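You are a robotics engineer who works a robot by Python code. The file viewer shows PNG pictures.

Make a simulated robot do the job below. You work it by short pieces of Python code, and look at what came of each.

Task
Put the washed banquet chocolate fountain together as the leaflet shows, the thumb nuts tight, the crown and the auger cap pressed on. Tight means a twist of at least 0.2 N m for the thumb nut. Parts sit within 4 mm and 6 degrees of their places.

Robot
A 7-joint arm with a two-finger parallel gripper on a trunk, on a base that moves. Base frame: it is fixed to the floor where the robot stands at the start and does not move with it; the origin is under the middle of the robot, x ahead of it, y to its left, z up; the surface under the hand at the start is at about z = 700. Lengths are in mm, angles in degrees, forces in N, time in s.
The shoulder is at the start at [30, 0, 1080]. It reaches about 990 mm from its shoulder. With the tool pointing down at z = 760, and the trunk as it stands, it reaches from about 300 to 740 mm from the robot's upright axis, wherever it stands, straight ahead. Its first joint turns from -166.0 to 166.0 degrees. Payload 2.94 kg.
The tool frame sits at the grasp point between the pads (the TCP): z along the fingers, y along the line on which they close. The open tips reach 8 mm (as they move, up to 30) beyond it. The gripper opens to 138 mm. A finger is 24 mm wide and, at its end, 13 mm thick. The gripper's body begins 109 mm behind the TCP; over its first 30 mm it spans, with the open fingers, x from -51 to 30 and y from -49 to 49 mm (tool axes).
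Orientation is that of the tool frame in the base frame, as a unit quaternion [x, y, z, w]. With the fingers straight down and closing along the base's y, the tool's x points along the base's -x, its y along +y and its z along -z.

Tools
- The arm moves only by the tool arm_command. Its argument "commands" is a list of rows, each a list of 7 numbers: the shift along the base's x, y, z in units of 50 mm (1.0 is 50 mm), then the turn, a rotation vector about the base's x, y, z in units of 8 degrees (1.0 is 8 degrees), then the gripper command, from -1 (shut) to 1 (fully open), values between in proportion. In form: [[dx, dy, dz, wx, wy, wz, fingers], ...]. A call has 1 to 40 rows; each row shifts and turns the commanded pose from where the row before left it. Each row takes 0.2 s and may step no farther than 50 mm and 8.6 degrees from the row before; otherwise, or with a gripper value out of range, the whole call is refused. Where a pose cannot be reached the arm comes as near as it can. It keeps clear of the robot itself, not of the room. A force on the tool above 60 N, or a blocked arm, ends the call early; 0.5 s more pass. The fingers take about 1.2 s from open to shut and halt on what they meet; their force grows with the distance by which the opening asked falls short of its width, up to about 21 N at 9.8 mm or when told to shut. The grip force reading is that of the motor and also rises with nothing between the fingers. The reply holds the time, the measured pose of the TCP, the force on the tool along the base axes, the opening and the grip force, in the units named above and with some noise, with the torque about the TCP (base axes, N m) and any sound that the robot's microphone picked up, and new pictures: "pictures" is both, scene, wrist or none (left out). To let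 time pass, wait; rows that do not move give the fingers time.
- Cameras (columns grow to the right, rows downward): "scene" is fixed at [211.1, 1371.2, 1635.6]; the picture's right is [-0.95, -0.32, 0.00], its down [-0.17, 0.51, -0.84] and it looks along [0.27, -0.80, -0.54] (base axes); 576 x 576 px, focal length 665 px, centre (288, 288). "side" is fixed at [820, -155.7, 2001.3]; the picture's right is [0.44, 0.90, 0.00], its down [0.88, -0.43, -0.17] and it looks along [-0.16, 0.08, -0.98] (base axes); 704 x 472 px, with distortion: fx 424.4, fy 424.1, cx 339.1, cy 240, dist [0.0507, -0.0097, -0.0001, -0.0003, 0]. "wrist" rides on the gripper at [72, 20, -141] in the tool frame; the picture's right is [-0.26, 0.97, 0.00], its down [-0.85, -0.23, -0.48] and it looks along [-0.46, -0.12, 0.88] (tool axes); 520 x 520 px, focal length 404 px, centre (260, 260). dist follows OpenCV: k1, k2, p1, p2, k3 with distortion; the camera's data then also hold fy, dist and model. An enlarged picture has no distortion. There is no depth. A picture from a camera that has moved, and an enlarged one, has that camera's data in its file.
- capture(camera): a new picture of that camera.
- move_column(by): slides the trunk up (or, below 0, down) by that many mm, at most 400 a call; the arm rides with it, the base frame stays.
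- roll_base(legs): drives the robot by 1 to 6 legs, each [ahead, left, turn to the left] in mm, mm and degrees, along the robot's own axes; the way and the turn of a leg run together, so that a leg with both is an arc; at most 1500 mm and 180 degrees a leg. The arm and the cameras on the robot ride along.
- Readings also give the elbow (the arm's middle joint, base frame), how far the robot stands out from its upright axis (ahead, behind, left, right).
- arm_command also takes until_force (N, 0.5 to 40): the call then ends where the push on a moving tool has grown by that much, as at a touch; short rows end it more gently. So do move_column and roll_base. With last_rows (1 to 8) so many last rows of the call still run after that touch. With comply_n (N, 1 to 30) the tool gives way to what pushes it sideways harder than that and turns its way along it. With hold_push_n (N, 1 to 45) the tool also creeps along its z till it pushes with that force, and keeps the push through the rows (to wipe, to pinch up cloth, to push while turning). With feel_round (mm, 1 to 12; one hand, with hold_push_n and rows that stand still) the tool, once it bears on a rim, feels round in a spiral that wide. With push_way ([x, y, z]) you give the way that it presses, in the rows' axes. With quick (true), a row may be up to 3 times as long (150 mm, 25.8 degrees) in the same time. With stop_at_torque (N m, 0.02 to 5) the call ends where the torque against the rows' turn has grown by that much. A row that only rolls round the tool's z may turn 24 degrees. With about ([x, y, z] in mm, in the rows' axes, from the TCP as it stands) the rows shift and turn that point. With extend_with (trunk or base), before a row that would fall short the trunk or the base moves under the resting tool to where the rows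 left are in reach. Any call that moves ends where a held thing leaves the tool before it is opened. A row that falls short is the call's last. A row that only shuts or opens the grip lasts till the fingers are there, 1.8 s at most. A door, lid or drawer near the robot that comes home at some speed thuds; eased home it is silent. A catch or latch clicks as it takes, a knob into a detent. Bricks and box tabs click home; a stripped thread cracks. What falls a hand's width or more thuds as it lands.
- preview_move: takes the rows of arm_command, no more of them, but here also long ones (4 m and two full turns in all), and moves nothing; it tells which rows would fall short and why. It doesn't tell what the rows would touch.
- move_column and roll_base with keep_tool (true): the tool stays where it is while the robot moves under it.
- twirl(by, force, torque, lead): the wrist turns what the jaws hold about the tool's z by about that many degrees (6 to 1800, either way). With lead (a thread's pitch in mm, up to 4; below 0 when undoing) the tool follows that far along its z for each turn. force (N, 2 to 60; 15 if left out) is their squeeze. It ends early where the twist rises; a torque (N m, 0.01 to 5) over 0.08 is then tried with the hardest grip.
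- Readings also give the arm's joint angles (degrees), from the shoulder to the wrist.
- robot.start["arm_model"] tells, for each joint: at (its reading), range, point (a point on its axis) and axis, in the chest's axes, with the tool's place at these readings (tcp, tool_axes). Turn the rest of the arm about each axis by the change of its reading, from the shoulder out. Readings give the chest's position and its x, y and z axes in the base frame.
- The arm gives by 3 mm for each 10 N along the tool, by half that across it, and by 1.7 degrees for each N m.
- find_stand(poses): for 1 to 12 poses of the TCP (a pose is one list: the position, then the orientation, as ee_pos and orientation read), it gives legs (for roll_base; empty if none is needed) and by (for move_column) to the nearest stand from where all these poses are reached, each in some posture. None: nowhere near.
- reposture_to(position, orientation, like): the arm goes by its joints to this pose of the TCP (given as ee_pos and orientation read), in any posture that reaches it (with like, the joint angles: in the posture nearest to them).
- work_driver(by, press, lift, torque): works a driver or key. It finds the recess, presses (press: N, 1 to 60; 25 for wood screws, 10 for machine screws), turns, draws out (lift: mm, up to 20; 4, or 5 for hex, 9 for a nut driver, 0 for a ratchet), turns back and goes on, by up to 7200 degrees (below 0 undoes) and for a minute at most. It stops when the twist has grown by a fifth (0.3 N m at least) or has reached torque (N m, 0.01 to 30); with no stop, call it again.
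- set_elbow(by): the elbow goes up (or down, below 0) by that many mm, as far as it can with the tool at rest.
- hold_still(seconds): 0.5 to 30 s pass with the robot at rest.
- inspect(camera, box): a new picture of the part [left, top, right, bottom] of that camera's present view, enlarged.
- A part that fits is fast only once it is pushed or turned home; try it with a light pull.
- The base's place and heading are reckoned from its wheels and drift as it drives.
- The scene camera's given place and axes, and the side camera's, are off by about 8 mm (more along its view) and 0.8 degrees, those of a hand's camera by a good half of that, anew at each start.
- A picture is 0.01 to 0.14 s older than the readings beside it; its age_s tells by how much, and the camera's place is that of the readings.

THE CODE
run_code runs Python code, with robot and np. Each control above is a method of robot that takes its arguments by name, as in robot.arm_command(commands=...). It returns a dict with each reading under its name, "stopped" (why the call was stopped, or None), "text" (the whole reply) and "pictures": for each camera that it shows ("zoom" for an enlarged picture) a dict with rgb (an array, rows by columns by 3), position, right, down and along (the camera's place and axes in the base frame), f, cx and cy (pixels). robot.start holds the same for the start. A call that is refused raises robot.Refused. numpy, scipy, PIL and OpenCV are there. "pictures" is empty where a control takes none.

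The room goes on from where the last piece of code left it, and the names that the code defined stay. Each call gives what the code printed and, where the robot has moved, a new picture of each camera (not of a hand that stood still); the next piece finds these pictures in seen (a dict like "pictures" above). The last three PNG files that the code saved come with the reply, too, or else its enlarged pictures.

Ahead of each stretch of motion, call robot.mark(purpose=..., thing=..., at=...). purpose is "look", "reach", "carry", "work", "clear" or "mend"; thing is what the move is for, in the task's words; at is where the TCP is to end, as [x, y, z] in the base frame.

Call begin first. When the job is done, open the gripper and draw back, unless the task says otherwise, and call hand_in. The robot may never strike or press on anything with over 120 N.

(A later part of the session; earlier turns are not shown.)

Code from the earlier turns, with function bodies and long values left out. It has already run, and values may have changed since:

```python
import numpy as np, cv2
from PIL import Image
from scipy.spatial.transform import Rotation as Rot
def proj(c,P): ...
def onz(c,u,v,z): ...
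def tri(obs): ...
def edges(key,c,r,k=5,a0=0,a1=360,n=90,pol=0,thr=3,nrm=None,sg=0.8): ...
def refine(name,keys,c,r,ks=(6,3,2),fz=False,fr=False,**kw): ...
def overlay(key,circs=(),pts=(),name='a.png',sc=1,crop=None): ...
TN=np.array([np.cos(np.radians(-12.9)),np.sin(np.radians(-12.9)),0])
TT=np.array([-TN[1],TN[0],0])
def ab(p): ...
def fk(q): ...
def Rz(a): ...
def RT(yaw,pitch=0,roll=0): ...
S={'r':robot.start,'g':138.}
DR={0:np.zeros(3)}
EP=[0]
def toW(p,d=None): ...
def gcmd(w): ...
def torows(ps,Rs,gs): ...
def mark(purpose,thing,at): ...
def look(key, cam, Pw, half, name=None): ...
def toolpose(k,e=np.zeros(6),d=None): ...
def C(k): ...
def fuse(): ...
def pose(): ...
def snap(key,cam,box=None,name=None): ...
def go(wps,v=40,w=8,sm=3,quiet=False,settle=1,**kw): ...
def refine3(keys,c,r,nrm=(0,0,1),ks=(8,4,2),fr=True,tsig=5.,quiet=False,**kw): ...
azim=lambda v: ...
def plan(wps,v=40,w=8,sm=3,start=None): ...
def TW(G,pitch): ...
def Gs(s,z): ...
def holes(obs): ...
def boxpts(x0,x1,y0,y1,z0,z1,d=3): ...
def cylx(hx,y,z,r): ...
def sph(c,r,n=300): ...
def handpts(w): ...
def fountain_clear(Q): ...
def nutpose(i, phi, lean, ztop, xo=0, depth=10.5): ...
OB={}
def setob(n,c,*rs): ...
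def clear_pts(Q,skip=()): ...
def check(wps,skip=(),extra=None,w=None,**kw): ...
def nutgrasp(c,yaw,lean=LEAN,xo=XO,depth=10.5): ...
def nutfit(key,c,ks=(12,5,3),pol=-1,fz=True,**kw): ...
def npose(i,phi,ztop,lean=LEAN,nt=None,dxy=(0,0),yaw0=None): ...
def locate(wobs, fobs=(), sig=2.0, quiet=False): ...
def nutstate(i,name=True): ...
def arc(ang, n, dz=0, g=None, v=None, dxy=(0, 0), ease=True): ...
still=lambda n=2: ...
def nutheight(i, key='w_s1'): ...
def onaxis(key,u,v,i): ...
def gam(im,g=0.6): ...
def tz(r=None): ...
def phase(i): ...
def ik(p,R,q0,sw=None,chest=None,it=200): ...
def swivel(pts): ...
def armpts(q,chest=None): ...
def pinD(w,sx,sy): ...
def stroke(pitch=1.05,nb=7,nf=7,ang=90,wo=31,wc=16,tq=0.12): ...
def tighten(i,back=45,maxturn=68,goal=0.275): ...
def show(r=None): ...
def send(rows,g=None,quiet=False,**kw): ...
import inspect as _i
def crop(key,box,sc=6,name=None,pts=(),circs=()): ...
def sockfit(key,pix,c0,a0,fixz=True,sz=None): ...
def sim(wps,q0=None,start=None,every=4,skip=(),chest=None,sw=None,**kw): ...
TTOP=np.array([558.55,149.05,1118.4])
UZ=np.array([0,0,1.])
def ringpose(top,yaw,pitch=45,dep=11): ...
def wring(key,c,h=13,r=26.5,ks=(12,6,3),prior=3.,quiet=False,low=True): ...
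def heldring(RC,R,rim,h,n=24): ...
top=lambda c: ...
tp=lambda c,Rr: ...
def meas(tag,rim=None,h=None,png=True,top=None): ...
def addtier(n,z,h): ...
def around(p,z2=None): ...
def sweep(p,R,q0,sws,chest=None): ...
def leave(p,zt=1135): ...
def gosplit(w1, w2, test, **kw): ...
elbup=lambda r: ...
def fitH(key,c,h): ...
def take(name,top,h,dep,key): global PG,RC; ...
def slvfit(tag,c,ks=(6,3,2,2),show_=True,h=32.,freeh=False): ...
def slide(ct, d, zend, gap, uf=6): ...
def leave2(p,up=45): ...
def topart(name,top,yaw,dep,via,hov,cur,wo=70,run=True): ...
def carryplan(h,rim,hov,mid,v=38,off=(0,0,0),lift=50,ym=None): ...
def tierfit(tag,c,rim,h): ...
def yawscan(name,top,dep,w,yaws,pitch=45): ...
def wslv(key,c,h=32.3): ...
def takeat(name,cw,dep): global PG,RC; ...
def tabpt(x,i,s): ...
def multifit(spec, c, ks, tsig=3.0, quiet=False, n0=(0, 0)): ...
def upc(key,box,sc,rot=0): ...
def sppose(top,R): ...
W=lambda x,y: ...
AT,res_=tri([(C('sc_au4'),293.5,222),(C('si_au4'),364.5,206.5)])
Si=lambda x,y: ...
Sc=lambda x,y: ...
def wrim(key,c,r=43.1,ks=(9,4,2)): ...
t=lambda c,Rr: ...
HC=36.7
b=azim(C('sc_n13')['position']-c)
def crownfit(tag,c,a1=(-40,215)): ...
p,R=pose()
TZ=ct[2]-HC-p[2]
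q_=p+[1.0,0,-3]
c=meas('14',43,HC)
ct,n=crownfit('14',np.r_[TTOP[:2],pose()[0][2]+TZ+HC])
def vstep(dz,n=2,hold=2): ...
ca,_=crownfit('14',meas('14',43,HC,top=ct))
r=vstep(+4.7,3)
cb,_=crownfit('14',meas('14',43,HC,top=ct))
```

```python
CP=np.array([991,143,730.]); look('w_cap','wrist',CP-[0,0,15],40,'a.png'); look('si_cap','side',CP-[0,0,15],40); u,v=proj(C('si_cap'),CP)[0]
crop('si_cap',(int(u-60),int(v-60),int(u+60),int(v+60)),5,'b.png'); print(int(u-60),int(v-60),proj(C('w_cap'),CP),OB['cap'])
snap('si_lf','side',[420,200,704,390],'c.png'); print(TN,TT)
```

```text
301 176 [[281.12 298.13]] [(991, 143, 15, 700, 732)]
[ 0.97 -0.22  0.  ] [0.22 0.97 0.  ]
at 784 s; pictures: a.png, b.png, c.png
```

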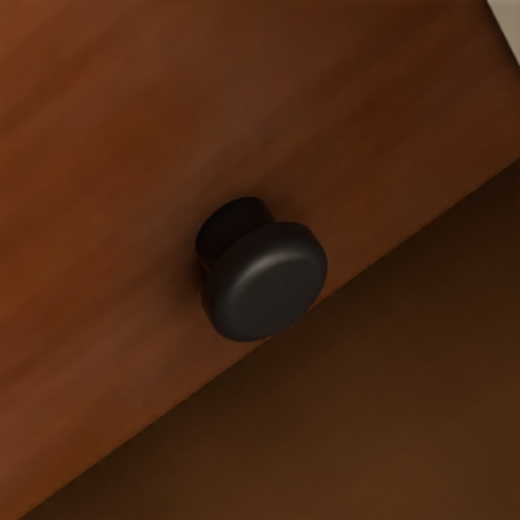

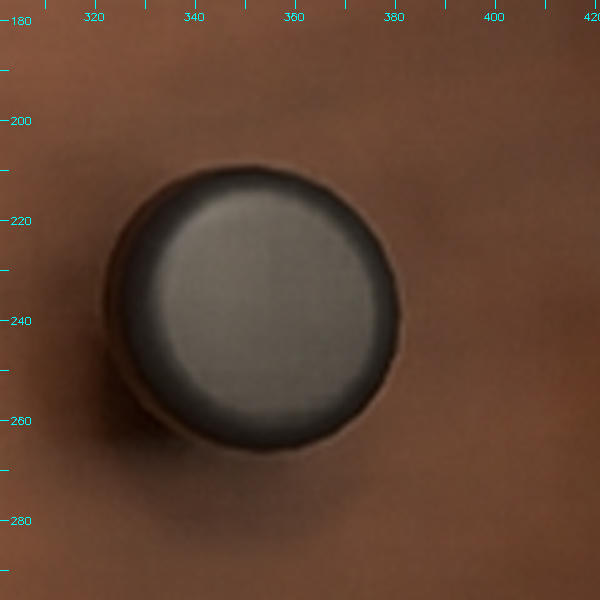

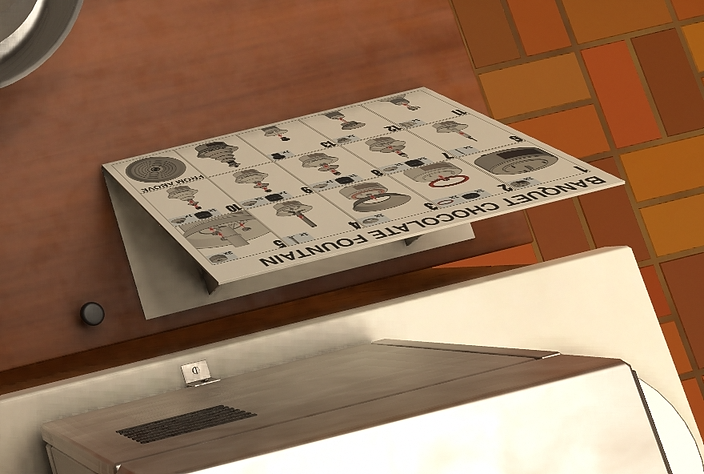

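```python
CP,res_=tri([(C('si_cap'),354,236.5),(C('w_cap'),274,294)]); print('cap top',CP,res_,ab(CP))
for nm,(u,v),z in (('front',(103,163),701),('back',(146,318),701),('top',(219,284),968)): print(nm,ab(onz(C('si_lf'),u,v,z)))
setob('f_cr',TTOP,(26.5,1108,1128),(43,1128,1146)); setob('cap',CP,(14.6,700,CP[2]))
def capsule(a,b,r,n=10,t0=0,t1=1): return np.vstack([sph(a+(b-a)*t,r,40) for t in np.linspace(t0,t1,n)])
Hh=handpts(44); Hall=np.vstack([v[::3] for v in Hh.values()]); CPC=np.array([0,0,16.]); L1,L2=361.6,351.7
hands=[]
for roll in (0,180):
  for pitch in (30,40,48,55,62,68):
    for hd in range(-20,71,10):
        Rr=RT(-12.9+hd,pitch,roll); pp=CP-[0,0,7]-Rr@CPC; cl=clear_pts(pp+Hall@Rr.T,('cap',)); t_=cl.pop('table'); m=min(cl.values())
        if m>12 and t_>3: hands.append((roll,pitch,hd,pp-Rr[:,2]*272,m,min(cl,key=cl.get)))
print(len(hands)); out=[]
for roll,pitch,hd,wr,m,o in hands:
  for bb in list(range(-200,101,50))+list(range(400,801,50)):
    for zc in (860,960,1060,1160):
        sh=62*TN+bb*TT+[30,0,zc]; d=np.linalg.norm(wr-sh)
        if d>698: continue
        ax=(wr-sh)/d; up=UZ-ax*ax[2]; up/=np.linalg.norm(up); x=(d*d+L1**2-L2**2)/2/d; hh=np.sqrt(L1**2-x*x)
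        cs=[]
        for sw in (-30,0,30):
            el=sh+ax*x+hh*(up*np.cos(np.radians(sw))+np.cross(up,ax)*np.sin(np.radians(sw)))
            cl=clear_pts(np.vstack([capsule(el,wr,48,7),capsule(sh,el,62,4,.4,1)]),('cap',)); cl.pop('table'); cs.append(min(cl.values()))
        out.append((round(min(m,cs[1]),0),round(m),np.round(cs),roll,pitch,hd,bb,zc,round(d),o))
out.sort(key=lambda x:-x[0])
for o in out[:25]: print(o)
print('camera underneath'); 
for o in [o for o in out if o[3]==0][:15]: print(o)
```

```text
cap top [990.23 141.33 727.27] [1.1 1.1] [934. 359.]
front [763. 426.]
back [955. 425.]
top [916. 422.]
49
(np.float64(16.0), 16, array([-6., 20., 48.]), 180, 40, 0, 450, 960, 665, 'leaflet')
(np.float64(16.0), 16, array([-3., 23., 50.]), 180, 40, 0, 450, 1060, 675, 'leaflet')
(np.float64(16.0), 16, array([-7., 21., 42.]), 180, 40, 0, 500, 860, 679, 'leaflet')
(np.float64(16.0), 16, array([-1., 28., 56.]), 180, 40, 0, 500, 960, 674, 'leaflet')
(np.float64(16.0), 16, array([ 4., 35., 55.]), 180, 40, 0, 500, 1060, 684, 'leaflet')
(np.float64(16.0), 16, array([ 9., 29., 43.]), 180, 40, 0, 550, 860, 691, 'leaflet')
(np.float64(16.0), 16, array([ 9., 39., 61.]), 180, 40, 0, 550, 960, 687, 'leaflet')
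(np.float64(16.0), 16, array([19., 40., 58.]), 180, 40, 0, 550, 1060, 697, 'leaflet')
(np.float64(16.0), 16, array([-8., 20., 42.]), 180, 48, 0, 450, 1060, 653, 'leaflet')
(np.float64(16.0), 16, array([-2., 20., 38.]), 180, 48, 0, 450, 1160, 682, 'leaflet')
(np.float64(16.0), 16, array([-6., 17., 35.]), 180, 48, 0, 500, 860, 648, 'leaflet')
(np.float64(16.0), 16, array([-9., 19., 42.]), 180, 48, 0, 500, 960, 647, 'leaflet')
(np.float64(16.0), 16, array([-7., 23., 42.]), 180, 48, 0, 500, 1060, 662, 'leaflet')
(np.float64(16.0), 16, array([ 3., 24., 42.]), 180, 48, 0, 500, 1160, 691, 'leaflet')
(np.float64(16.0), 16, array([-4., 24., 34.]), 180, 48, 0, 550, 860, 661, 'leaflet')
(np.float64(16.0), 16, array([-5., 29., 42.]), 180, 48, 0, 550, 960, 661, 'leaflet')
(np.float64(16.0), 16, array([ 2., 30., 42.]), 180, 48, 0, 550, 1060, 675, 'leaflet')
(np.float64(16.0), 16, array([ 4., 26., 33.]), 180, 48, 0, 600, 860, 678, 'leaflet')
(np.float64(16.0), 16, array([13., 36., 40.]), 180, 48, 0, 600, 960, 677, 'leaflet')
(np.float64(16.0), 16, array([19., 41., 42.]), 180, 48, 0, 600, 1060, 691, 'leaflet')
(np.float64(16.0), 16, array([16., 25., 23.]), 180, 48, 0, 650, 860, 697, 'leaflet')
(np.float64(16.0), 16, array([21., 34., 36.]), 180, 48, 0, 650, 960, 697, 'leaflet')
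(np.float64(15.0), 23, array([-4., 15., 31.]), 180, 40, 10, 500, 1060, 695, 'leaflet')
(np.float64(10.0), 23, array([-3., 10., 24.]), 180, 48, 10, 600, 960, 695, 'leaflet')
(np.float64(10.0), 30, array([12., 10., -4.]), 180, 62, 50, 50, 960, 695, 'leaflet')
camera underneath
(np.float64(6.0), 28, array([15.,  6., -6.]), 0, 55, 40, 0, 960, 695, 'leaflet')
(np.float64(-1.0), 28, array([ 20.,  -1., -10.]), 0, 55, 40, 50, 960, 683, 'leaflet')
(np.float64(-3.0), 28, array([ 2., -3., -6.]), 0, 55, 40, 0, 860, 692, 'leaflet')
(np.float64(-4.0), 28, array([  7.,  -4., -14.]), 0, 55, 40, 50, 860, 679, 'leaflet')
(np.float64(-4.0), 30, array([ 10.,  -4., -13.]), 0, 55, 50, 100, 860, 695, 'leaflet')
(np.float64(-5.0), 19, array([  2.,  -5., -13.]), 0, 55, 30, 0, 960, 684, 'bowl')
(np.float64(-5.0), 28, array([ 16.,  -5., -14.]), 0, 55, 40, 100, 960, 673, 'leaflet')
(np.float64(-6.0), 19, array([ -0.,  -6., -18.]), 0, 55, 30, 50, 960, 668, 'bowl')
(np.float64(-6.0), 28, array([  4.,  -6., -13.]), 0, 55, 40, 100, 860, 670, 'leaflet')
(np.float64(-7.0), 28, array([11., -7., -8.]), 0, 55, 40, 100, 1060, 692, 'leaflet')
(np.float64(-8.0), 19, array([ -1.,  -8., -13.]), 0, 55, 30, 0, 860, 680, 'bowl')
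(np.float64(-11.0), 19, array([  3., -11., -19.]), 0, 55, 30, 100, 960, 656, 'bowl')
(np.float64(-12.0), 19, array([ -4., -12., -14.]), 0, 55, 30, 50, 860, 665, 'bowl')
(np.float64(-12.0), 19, array([  3., -12., -15.]), 0, 55, 30, 50, 1060, 687, 'bowl')
(np.float64(-12.0), 19, array([ -4., -12., -14.]), 0, 55, 30, 100, 860, 653, 'bowl')
at 784 s; pictures: none, as the robot has not moved
```

```python
def stand(ps):
    r=robot.find_stand(poses=[[*map(float,p_),*map(float,Rot.from_matrix(R_).as_quat())] for p_,R_ in ps]); x,y,h=S['r']['robot x, y, heading']
    legs=r.get('legs'); pos=np.array([x,y,0.]); hd=h
    if legs:
        for l in legs: pos=pos+Rz(hd)@[l[0],l[1],0]; hd+=l[2]
    print(r['text'].replace('\n',' | '),'-> a,b',ab(pos),'heading',hd); return r
for pitch in (0,15,30,45):
    Rr=RT(-12.9,pitch); stand([(CP-[0,0,7]-Rr@CPC,Rr)])
for a_ in (1000,1100,1250):
    stand([(a_*TN+100*TT+[0,0,800],RT(-12.9,0))])
```

```text
legs: None | by: None -> a,b [63. 59.] heading 0.1
legs: [[225.0, 300.0, 0.0], [0.0, 0.0, -15.0]] | by: 0.0 -> a,b [214. 402.] heading -14.9
legs: [[150.0, 150.0, 0.0]] | by: 0.0 -> a,b [175. 239.] heading 0.1
legs: [[150.0, 150.0, 0.0]] | by: 0.0 -> a,b [175. 239.] heading 0.1
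legs: [[1125.0, -525.0, 0.0]] | by: 0.0 -> a,b [1277. -199.] heading 0.1
legs: [[1125.0, -525.0, 0.0]] | by: 0.0 -> a,b [1277. -199.] heading 0.1
legs: [[1125.0, -525.0, 0.0]] | by: 0.0 -> a,b [1277. -199.] heading 0.1
at 784 s; pictures: scene, wrist, side
```

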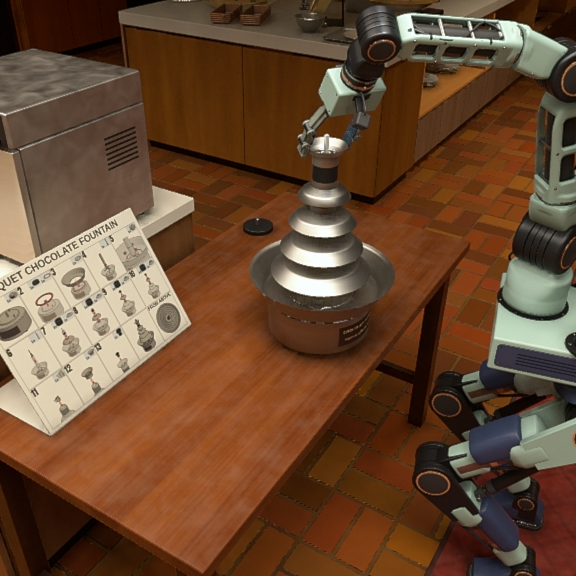

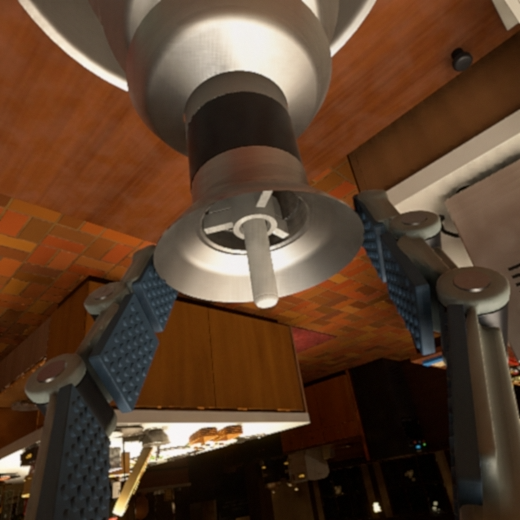

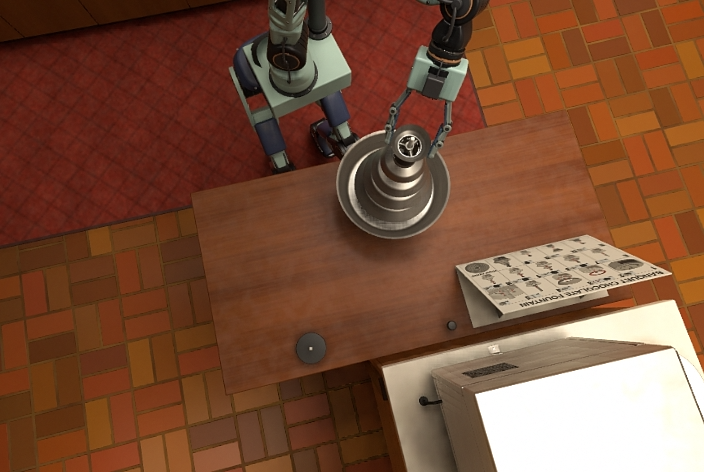

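```python
hands=[]
for roll in (0,180):
  for pitch in (15,22,30,38,46,54):
    for hd in range(-10,91,10):
        Rr=RT(-12.9+hd,pitch,roll); pp=CP-[0,0,7]-Rr@CPC; cl=clear_pts(pp+Hall@Rr.T,('cap',)); t_=cl.pop('table'); m=min(cl.values())
        if m>12 and t_>1: hands.append((roll,pitch,hd,pp-Rr[:,2]*272,m,min(cl,key=cl.get)))
print(len(hands)); out=[]
for roll,pitch,hd,wr,m,o in hands:
  for bb in (-100,-50,0,50,450,500,550):
    for zc in (960,1060,1160):
        sh=175*TN+bb*TT+[30,0,zc]; d=np.linalg.norm(wr-sh)
        if d>698: continue
        ax=(wr-sh)/d; up=UZ-ax*ax[2]; up/=np.linalg.norm(up); x=(d*d+L1**2-L2**2)/2/d; hh=np.sqrt(L1**2-x*x)
        cs=[]
        for sw in (-30,0,30):
            el=sh+ax*x+hh*(up*np.cos(np.radians(sw))+np.cross(up,ax)*np.sin(np.radians(sw)))
            cl=clear_pts(np.vstack([capsule(el,wr,48,7),capsule(sh,el,62,4,.4,1)]),('cap',)); cl.pop('table'); cs.append(min(cl.values()))
        out.append((int(min(m,cs[1])),round(m),[int(c_) for c_ in cs],roll,pitch,hd,bb,zc,round(d),o))
out.sort(key=lambda x:-x[0]-.01*min(x[2]))
for o in out[:14]: print(o)
print('camera underneath'); 
for o in [o for o in out if o[3]==0][:22]: print(o)
```

```text
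112
(43, 43, [75, 51, 13], 0, 54, 80, 50, 960, 696, 'leaflet')
(41, 42, [75, 51, 13], 180, 54, 80, 50, 960, 696, 'leaflet')
(38, 38, [106, 80, 36], 0, 46, 70, -50, 960, 692, 'leaflet')
(38, 38, [111, 70, 26], 0, 46, 70, 0, 1060, 691, 'leaflet')
(38, 38, [83, 48, 15], 0, 38, 70, 0, 960, 694, 'leaflet')
(38, 38, [111, 67, 13], 0, 46, 70, 0, 960, 678, 'leaflet')
(38, 38, [96, 53, 9], 0, 46, 70, 50, 1060, 682, 'leaflet')
(38, 38, [78, 39, 5], 0, 38, 70, 50, 1060, 692, 'leaflet')
(38, 38, [93, 46, 0], 0, 46, 70, 50, 960, 668, 'leaflet')
(37, 38, [101, 90, 69], 0, 54, 70, -100, 960, 694, 'leaflet')
(37, 38, [109, 96, 57], 0, 54, 70, -50, 1060, 696, 'leaflet')
(37, 38, [106, 92, 36], 0, 54, 70, -50, 960, 679, 'leaflet')
(37, 38, [114, 81, 32], 0, 54, 70, 0, 1060, 685, 'leaflet')
(37, 38, [107, 76, 17], 0, 54, 70, 0, 960, 667, 'leaflet')
camera underneath
(43, 43, [75, 51, 13], 0, 54, 80, 50, 960, 696, 'leaflet')
(38, 38, [106, 80, 36], 0, 46, 70, -50, 960, 692, 'leaflet')
(38, 38, [111, 70, 26], 0, 46, 70, 0, 1060, 691, 'leaflet')
(38, 38, [83, 48, 15], 0, 38, 70, 0, 960, 694, 'leaflet')
(38, 38, [111, 67, 13], 0, 46, 70, 0, 960, 678, 'leaflet')
(38, 38, [96, 53, 9], 0, 46, 70, 50, 1060, 682, 'leaflet')
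(38, 38, [78, 39, 5], 0, 38, 70, 50, 1060, 692, 'leaflet')
(38, 38, [93, 46, 0], 0, 46, 70, 50, 960, 668, 'leaflet')
(37, 38, [101, 90, 69], 0, 54, 70, -100, 960, 694, 'leaflet')
(37, 38, [109, 96, 57], 0, 54, 70, -50, 1060, 696, 'leaflet')
(37, 38, [106, 92, 36], 0, 54, 70, -50, 960, 679, 'leaflet')
(37, 38, [114, 81, 32], 0, 54, 70, 0, 1060, 685, 'leaflet')
(37, 38, [107, 76, 17], 0, 54, 70, 0, 960, 667, 'leaflet')
(37, 38, [107, 61, 4], 0, 54, 70, 50, 1060, 677, 'leaflet')
(37, 38, [105, 58, -1], 0, 54, 70, 50, 960, 659, 'leaflet')
(34, 34, [105, 71, 35], 0, 38, 60, -50, 1060, 697, 'leaflet')
(34, 34, [103, 68, 24], 0, 38, 60, -50, 960, 687, 'leaflet')
(34, 34, [103, 61, 9], 0, 38, 60, 0, 1060, 680, 'leaflet')
(34, 35, [62, 35, -1], 0, 30, 60, 0, 960, 696, 'leaflet')
(34, 34, [80, 37, -2], 0, 38, 60, 50, 1160, 691, 'leaflet')
(34, 34, [101, 49, -3], 0, 38, 60, 0, 960, 671, 'leaflet')
(34, 34, [96, 40, -10], 0, 38, 60, 50, 1060, 667, 'leaflet')
at 784 s; pictures: none, as the robot has not moved
```

```python
snap('sc_ct','scene',[140,170,236,266],'a.png'); snap('si_ct','side',[330,320,474,416],'b.png'); snap('sc_leg','scene',[350,260,530,440],'c.png')
```

```text
at 784 s; pictures: a.png, b.png, c.png
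```

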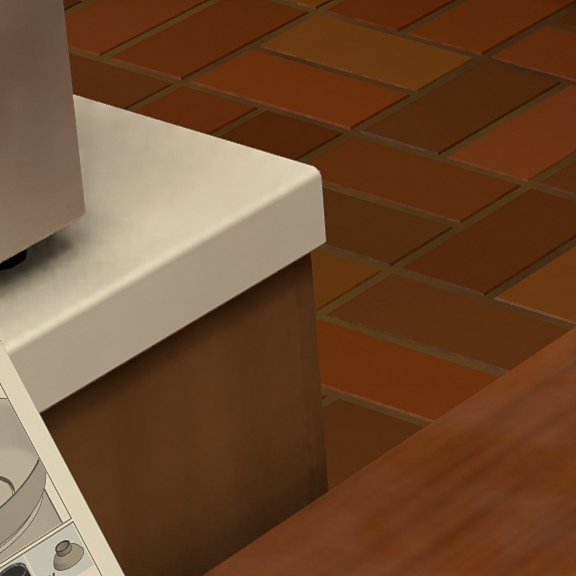

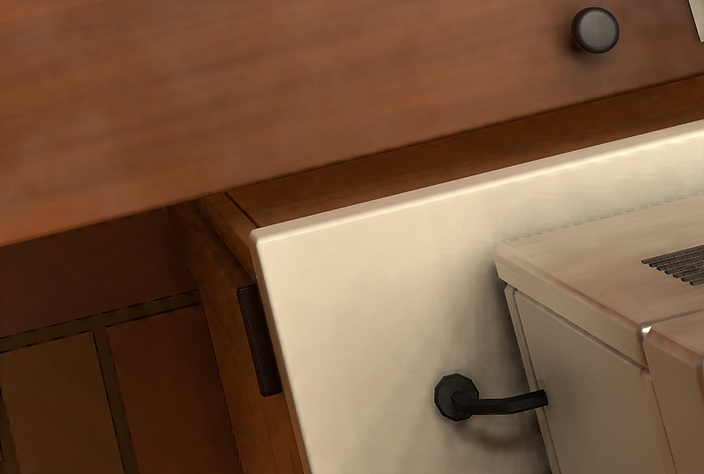

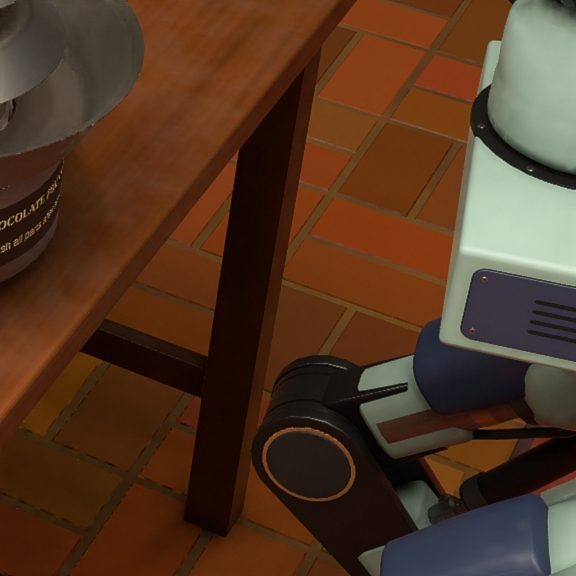

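```python
K,res_=tri([(C('sc_ct'),319,168),(C('si_ct'),253,233)]); print('counter corner',K,ab(K),res_, 'edge further',ab(onz(C('si_ct'),700,122,K[2])))
print('leg foot',[ab(onz(C('sc_leg'),u,v,0)) for u,v in ((184,519),(224,536),(241,518))])
print('table corners',[ab(onz(C('si_now'),u,v,699)) for u,v in ((192,193),(228,394),(569,111))])
for hd,pitch in ((62,44),(65,46)):
    Rr=RT(-12.9+hd,pitch); pp=CP-[0,0,7]-Rr@CPC; Q=pp+Hall@Rr.T; print('hand max a',(Q@TN).max(),'above z 830',(Q[Q[:,2]>830]@TN).max()); stand([(pp,Rr)])
```

```text
counter corner [ 989.   -104.21  848.15] [987. 119.] [2.4 2.4] edge further [984. 368.]
leg foot [array([ 431., -261.]), array([ 385., -260.]), array([ 380., -295.])]
table corners [array([ 351., -328.]), array([ 975., -325.]), array([355., 922.])]
hand max a 972.1340825024579 above z 830 943.0090154142418
legs: [[150.0, 0.0, 0.0], [0.0, 0.0, -15.0]] | by: 0.0 -> a,b [209.  93.] heading -14.9
hand max a 972.185265704858 above z 830 945.8184853646644
legs: [[150.0, 0.0, 0.0], [0.0, 0.0, -15.0]] | by: 0.0 -> a,b [209.  93.] heading -14.9
at 784 s; pictures: scene, wrist, side
```

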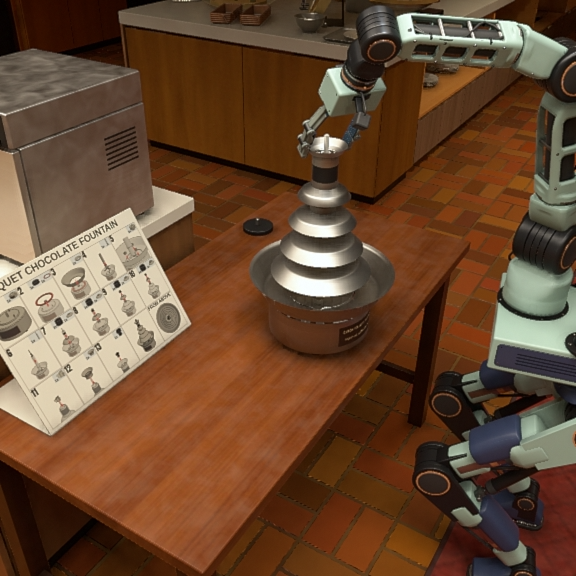

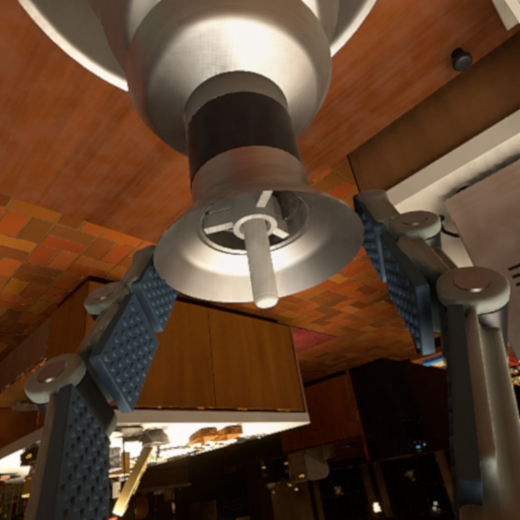

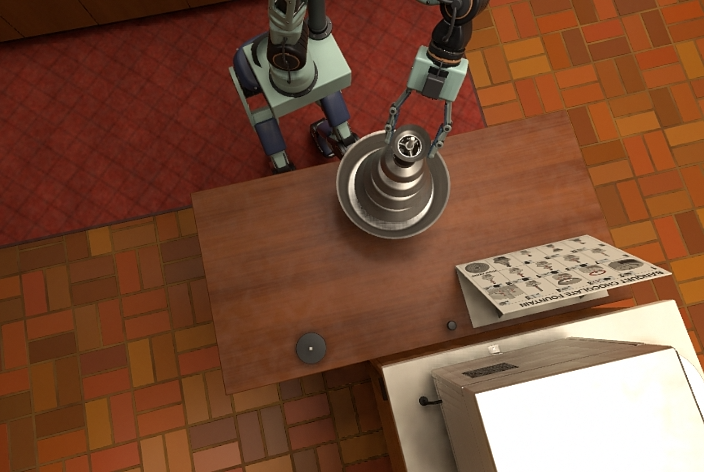

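```python
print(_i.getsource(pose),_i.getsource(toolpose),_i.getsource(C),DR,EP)
_cp0=clear_pts
def clear_pts(Q,skip=()):
    o=_cp0(Q,skip); a=Q@TN; bb=Q@TT
    if 'counter' not in skip: o['counter']=np.linalg.norm(np.c_[np.maximum(984-a,0),np.maximum(117-bb,0),np.maximum(Q[:,2]-850,0)],axis=1).min()
    if 'oven' not in skip: o['oven']=np.linalg.norm(np.c_[np.maximum(1010-a,0),np.maximum(180-bb,0),np.maximum(Q[:,2]-1300,0)],axis=1).min()
    return o
p,R=pose(); DB=(178-63)*TN+(-15-59)*TT; print(DB)
YC=49; Rcap=RT(YC,44); CPC=np.array([0,0,17.]); pcap=CP-[0,0,6]-Rcap@CPC
wps=[(p+[0,0,20]-R[:,2]*4,None,None,12),(p+[-5,5,72],None,None,28),([625,10,1230],RT(5,40),60,40),([700,10,1060],RT(40,44),50,40)]
S['g']=102; check(wps,skip=('f_cr',)); check(wps[:],skip=('auger','f_sp','tube','f_s4')); q,st=sim(wps,every=3); S['g']=72
ch=np.array(S['r']['chest position'])+DB; st=(st[0]+DB,st[1]); print('after the drive')
w=[(pcap-Rcap[:,2]*170,Rcap),(pcap-Rcap[:,2]*50,Rcap),(pcap,Rcap)]; q,st=sim(w,q0=q,start=st,chest=ch,every=2)
print('carry'); pf=np.r_[TTOP[:2],1167+7+28-6]-Rcap@CPC
q,st=sim([(pcap+[0,0,30],Rcap),(pcap-Rcap[:,2]*140+[0,0,60],Rcap),([700,70,1190],Rcap),(pf+[12,-8,12],Rcap),(pf,Rcap),(pf-[0,0,25],Rcap)],q0=q,start=st,chest=ch,every=3)
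```

```text
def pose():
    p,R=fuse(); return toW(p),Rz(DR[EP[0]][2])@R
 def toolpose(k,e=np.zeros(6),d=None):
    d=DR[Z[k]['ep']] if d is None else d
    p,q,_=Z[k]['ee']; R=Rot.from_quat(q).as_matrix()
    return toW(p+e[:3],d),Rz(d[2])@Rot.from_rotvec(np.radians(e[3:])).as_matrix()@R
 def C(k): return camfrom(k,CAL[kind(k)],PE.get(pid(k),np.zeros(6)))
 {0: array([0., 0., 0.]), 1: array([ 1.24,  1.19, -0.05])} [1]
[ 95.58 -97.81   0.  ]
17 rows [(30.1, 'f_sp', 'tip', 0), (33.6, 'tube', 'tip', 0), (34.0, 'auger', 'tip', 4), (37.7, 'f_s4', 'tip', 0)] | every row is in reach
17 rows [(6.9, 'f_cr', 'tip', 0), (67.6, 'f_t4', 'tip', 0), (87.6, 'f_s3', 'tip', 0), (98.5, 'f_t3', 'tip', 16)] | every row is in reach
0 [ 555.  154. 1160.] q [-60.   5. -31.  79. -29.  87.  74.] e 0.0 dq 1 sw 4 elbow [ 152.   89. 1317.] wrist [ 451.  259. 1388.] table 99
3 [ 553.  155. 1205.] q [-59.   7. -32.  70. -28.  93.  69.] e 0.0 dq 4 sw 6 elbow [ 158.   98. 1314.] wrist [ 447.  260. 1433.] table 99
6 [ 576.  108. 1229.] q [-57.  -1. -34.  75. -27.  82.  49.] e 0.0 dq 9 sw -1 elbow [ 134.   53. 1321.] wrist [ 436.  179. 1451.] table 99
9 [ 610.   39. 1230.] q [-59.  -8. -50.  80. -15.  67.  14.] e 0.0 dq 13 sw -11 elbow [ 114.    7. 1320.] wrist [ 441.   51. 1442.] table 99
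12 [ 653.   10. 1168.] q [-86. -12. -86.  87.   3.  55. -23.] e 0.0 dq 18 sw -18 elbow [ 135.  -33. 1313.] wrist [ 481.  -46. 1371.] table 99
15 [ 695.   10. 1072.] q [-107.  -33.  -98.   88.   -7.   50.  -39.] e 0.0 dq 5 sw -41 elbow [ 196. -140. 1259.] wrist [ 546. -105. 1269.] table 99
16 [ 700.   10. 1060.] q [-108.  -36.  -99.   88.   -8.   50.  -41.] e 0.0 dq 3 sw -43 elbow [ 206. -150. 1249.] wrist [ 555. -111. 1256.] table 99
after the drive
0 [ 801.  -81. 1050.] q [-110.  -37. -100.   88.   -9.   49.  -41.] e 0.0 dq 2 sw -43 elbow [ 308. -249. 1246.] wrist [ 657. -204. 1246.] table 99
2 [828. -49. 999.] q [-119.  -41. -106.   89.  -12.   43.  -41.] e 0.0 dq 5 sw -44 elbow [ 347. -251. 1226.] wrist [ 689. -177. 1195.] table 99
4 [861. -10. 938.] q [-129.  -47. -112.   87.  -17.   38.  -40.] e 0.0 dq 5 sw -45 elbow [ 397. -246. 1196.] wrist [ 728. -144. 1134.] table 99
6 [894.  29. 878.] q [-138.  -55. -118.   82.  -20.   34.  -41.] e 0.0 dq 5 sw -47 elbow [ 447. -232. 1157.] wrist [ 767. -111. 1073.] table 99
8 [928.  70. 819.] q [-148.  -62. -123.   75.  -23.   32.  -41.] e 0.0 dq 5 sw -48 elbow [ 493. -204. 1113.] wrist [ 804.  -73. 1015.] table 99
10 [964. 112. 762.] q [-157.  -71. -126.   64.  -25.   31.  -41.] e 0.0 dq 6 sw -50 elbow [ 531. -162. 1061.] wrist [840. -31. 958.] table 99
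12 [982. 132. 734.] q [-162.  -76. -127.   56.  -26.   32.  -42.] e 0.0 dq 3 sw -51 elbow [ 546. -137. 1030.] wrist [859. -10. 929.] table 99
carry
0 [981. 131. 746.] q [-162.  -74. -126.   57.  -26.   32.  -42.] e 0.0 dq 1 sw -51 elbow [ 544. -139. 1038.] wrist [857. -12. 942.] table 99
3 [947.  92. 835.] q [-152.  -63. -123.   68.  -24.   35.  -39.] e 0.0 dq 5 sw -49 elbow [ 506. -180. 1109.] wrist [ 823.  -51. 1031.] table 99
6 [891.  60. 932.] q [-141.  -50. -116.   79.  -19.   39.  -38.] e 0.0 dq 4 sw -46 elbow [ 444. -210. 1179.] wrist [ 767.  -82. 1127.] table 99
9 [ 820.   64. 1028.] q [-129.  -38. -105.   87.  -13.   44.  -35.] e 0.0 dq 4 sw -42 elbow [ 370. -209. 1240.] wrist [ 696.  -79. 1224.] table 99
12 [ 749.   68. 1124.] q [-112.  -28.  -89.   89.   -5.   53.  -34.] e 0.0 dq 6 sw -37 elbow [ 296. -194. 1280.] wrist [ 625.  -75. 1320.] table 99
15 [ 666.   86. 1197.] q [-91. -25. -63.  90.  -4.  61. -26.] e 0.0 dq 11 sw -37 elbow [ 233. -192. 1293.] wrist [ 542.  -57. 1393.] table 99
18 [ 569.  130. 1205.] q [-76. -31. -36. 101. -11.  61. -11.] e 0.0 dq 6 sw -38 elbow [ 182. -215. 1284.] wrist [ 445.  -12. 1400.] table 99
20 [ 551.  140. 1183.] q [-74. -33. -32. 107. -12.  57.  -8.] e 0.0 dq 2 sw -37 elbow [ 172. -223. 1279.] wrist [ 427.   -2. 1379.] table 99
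at 784 s; pictures: scene, wrist, side
```

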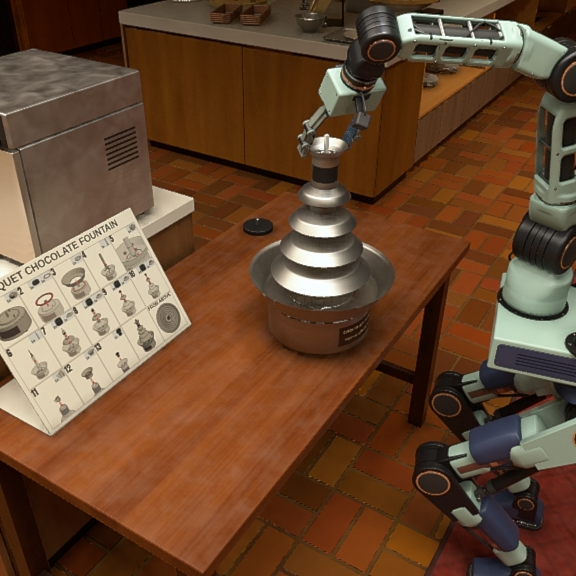

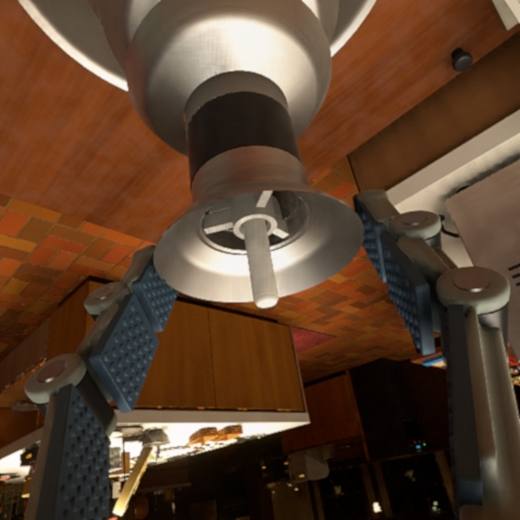

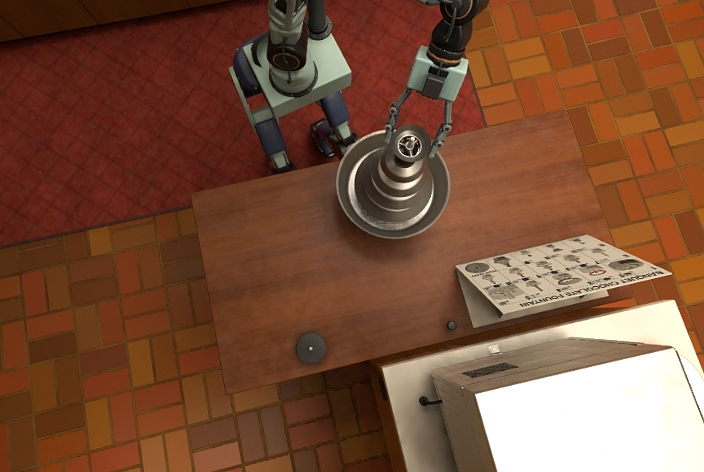

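```python
import inspect
show(S['r']) if 'r' in S else None
print(S['g'],EP,DR)
print(list(OB.keys()))
```

```text
t 784.4 tcp [ 555.33  153.82 1156.52] z [0.383, -0.387, -0.838] yaw -45.4 F [-1.5, -1.3, -6.5] [-1.0, -0.28, -5.68] T [0.1, -0.08, -0.01] w 85.5 gf 21.0 q [-60.3, 4.9, -31.3, 80.3, -29.2, 86.4, 74.1]
72 [1] {0: array([0., 0., 0.]), 1: array([ 1.24,  1.19, -0.05])}
['tube', 'base', 'cap', 'stand', 'auger', 'f_t1', 'f_s1', 'f_t2', 'f_s2', 'f_t3', 'f_s3', 'f_t4', 'f_s4', 'f_sp', 'f_cr']
at 784 s; pictures: none, as the robot has not moved
```

```python
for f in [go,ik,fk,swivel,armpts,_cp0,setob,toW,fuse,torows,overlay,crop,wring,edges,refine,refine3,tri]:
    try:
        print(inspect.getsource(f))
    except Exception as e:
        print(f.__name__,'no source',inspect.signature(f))
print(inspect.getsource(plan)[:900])
print(S['r']['text'])
print(OB)
snap('sc_now','scene',None,'a.png'); snap('si_now','side',None,'b.png')
```

```text
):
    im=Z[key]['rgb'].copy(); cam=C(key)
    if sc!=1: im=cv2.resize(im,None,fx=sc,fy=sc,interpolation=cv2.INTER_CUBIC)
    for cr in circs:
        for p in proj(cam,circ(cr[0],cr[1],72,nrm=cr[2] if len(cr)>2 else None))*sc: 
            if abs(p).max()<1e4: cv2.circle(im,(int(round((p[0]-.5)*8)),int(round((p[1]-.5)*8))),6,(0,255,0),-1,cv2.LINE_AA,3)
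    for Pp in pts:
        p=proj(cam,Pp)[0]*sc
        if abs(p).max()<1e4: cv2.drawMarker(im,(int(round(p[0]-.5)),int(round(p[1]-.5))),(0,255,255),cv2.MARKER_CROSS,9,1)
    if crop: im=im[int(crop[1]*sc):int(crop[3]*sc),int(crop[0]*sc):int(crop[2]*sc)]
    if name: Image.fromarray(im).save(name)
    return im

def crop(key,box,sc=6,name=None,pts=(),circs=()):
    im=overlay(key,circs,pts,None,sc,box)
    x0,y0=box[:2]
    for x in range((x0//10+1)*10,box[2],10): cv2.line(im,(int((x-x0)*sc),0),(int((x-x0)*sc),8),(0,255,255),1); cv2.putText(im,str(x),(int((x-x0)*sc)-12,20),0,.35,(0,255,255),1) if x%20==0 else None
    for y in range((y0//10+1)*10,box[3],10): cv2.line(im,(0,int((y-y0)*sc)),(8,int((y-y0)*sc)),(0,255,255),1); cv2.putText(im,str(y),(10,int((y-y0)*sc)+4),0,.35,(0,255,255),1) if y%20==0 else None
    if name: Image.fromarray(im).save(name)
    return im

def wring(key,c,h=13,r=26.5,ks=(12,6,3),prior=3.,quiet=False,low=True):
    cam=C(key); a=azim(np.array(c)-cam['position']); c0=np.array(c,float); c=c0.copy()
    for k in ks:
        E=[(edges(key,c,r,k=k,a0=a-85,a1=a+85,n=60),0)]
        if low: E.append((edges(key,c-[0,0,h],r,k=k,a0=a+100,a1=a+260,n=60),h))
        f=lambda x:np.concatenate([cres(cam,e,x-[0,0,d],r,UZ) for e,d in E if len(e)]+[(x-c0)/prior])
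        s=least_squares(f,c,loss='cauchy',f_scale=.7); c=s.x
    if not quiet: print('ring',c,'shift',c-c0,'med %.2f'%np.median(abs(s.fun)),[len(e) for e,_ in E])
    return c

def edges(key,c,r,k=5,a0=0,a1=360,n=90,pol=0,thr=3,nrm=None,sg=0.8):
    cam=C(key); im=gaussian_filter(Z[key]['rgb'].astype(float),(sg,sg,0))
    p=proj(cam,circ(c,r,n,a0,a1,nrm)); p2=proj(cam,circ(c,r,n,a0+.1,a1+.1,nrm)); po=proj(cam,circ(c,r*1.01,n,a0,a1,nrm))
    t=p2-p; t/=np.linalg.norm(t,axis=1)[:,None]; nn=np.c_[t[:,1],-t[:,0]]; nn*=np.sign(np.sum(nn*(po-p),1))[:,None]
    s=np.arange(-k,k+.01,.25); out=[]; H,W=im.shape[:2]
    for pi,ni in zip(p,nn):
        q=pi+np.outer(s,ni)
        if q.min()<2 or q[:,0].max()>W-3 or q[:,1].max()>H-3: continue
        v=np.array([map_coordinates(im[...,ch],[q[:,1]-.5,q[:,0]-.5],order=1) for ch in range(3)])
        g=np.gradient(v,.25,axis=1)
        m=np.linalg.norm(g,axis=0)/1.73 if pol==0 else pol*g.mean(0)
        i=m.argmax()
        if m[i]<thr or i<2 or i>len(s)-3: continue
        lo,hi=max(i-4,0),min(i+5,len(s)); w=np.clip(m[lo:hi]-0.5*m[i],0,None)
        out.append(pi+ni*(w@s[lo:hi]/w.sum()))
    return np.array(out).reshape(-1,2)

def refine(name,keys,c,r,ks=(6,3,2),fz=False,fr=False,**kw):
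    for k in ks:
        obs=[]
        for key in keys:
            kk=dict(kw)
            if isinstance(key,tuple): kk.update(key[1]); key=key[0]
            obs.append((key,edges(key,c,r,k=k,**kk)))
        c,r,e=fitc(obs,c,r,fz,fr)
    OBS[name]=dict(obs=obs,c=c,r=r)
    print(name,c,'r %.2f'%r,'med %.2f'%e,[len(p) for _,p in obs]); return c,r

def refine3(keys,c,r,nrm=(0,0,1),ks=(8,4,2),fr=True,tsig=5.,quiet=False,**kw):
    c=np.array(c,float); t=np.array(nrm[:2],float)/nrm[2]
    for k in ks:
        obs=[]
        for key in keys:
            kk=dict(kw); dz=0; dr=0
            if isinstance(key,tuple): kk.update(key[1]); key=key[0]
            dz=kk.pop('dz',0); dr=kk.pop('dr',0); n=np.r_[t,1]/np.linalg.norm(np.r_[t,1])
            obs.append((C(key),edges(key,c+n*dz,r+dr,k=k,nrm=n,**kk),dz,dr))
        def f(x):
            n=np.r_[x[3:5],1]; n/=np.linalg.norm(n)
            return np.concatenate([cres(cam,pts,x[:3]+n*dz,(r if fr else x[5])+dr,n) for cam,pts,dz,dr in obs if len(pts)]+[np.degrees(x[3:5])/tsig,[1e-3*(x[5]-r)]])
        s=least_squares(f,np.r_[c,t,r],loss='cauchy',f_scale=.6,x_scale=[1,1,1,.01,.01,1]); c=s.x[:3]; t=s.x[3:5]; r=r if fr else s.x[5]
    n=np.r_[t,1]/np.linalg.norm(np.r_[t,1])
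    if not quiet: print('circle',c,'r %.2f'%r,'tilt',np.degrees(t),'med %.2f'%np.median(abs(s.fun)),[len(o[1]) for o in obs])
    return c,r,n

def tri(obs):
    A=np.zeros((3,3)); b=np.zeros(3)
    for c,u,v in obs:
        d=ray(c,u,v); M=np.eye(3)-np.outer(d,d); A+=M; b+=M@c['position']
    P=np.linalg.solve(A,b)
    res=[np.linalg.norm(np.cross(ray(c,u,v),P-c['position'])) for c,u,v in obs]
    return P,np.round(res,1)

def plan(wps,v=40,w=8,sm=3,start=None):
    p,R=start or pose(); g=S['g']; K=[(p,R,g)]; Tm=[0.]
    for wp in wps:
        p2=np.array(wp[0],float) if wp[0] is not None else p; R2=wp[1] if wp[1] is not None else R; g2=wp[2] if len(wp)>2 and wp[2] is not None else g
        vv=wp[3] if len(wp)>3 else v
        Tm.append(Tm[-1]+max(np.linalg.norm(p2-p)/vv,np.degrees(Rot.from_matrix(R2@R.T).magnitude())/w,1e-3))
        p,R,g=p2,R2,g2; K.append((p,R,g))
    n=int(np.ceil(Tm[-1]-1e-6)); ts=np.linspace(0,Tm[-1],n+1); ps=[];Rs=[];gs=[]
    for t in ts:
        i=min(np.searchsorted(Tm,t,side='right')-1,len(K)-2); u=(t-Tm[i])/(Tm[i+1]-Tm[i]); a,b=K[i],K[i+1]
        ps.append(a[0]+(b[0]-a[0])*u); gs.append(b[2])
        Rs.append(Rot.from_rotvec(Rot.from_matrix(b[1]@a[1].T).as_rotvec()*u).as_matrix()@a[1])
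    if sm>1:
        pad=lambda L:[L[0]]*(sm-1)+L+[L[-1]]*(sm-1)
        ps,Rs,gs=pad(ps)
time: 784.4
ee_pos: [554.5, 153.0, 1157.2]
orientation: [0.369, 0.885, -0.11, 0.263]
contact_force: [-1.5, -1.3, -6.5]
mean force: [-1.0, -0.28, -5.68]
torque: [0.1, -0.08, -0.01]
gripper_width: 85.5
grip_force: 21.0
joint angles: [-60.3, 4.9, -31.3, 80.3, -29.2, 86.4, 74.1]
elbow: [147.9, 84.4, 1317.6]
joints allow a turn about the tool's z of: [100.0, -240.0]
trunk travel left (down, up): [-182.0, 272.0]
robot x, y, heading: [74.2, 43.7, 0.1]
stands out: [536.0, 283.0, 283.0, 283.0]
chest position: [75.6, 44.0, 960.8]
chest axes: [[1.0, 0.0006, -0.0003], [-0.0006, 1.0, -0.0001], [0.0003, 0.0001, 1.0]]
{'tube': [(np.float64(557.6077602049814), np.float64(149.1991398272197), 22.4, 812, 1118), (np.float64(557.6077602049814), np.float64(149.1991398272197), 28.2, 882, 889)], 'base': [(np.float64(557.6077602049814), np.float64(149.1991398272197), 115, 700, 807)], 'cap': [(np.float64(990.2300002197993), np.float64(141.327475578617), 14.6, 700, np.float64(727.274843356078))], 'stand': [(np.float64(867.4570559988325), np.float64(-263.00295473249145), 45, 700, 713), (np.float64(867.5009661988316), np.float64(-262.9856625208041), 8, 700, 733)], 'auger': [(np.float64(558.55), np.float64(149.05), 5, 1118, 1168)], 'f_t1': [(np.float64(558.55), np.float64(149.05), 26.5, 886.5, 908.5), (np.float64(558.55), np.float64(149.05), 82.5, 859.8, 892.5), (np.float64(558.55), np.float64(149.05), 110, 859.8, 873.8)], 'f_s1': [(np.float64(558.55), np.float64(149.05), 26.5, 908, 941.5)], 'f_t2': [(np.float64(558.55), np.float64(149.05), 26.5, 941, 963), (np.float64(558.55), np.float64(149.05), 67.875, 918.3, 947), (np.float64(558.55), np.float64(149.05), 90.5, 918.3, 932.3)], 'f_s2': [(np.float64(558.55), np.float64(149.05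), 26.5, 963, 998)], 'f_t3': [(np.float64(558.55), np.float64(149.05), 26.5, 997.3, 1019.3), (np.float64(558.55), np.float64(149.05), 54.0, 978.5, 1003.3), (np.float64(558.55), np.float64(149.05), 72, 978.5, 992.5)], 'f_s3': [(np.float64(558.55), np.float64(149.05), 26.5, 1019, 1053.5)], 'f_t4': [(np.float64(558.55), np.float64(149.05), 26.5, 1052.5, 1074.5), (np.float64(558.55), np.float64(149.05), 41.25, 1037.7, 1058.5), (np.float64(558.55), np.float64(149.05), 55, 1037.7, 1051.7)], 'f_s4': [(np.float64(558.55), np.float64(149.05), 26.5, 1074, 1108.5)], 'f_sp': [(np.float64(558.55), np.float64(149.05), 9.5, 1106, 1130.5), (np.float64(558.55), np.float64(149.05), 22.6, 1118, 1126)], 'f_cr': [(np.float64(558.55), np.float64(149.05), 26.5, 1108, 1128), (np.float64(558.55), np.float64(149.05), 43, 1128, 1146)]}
at 784 s; pictures: a.png, b.png
```

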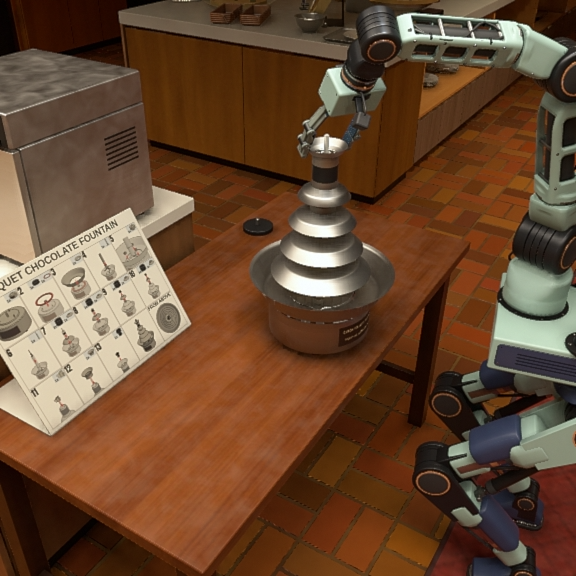

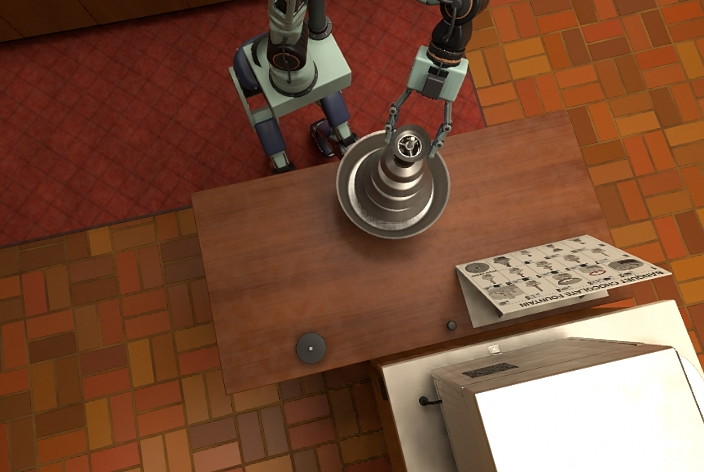

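```python
print(robot.start['arm_model'])
look('si_cap','side',CP,30,'a.png')
snap('sc_leaf','scene',[95,325,195,425],'b.png')
look('sc_top','scene',AT,45,'c.png')
```

```text
{'at': [-4.55, 6.26, -1.98, 109.88, 0.24, 63.86, 2.47], 'range': [[-164.0, 164.0], [-84.0, 118.0], [-147.0, 147.0], [2.0, 147.0], [-164.0, 164.0], [-115.0, 115.0], [-172.0, 172.0]], 'point': [[30.0, 0.0, -140.0], [30.0, 0.0, 0.0], [41.8, 0.9, 107.4], [103.1, 4.6, 354.1], [218.6, 9.8, 335.5], [432.1, 19.0, 230.7], [432.1, 19.0, 160.7]], 'axis': [[0.0, 0.0, -1.0], [-0.0793, 0.9969, 0.0], [0.1087, 0.0086, 0.994], [-0.045, 0.999, -0.0038], [0.8969, 0.0387, -0.4405], [-0.0431, 0.9991, 0.0], [0.0, 0.0, -1.0]], 'slides': [False, False, False, False, False, False, False], 'tcp': [432.1, 19.0, -41.3], 'tool_axes': [[-1.0, -0.0001, 0.0], [-0.0001, 1.0, 0.0], [0.0, 0.0, -1.0]]}
at 784 s; pictures: a.png, b.png, c.png
```

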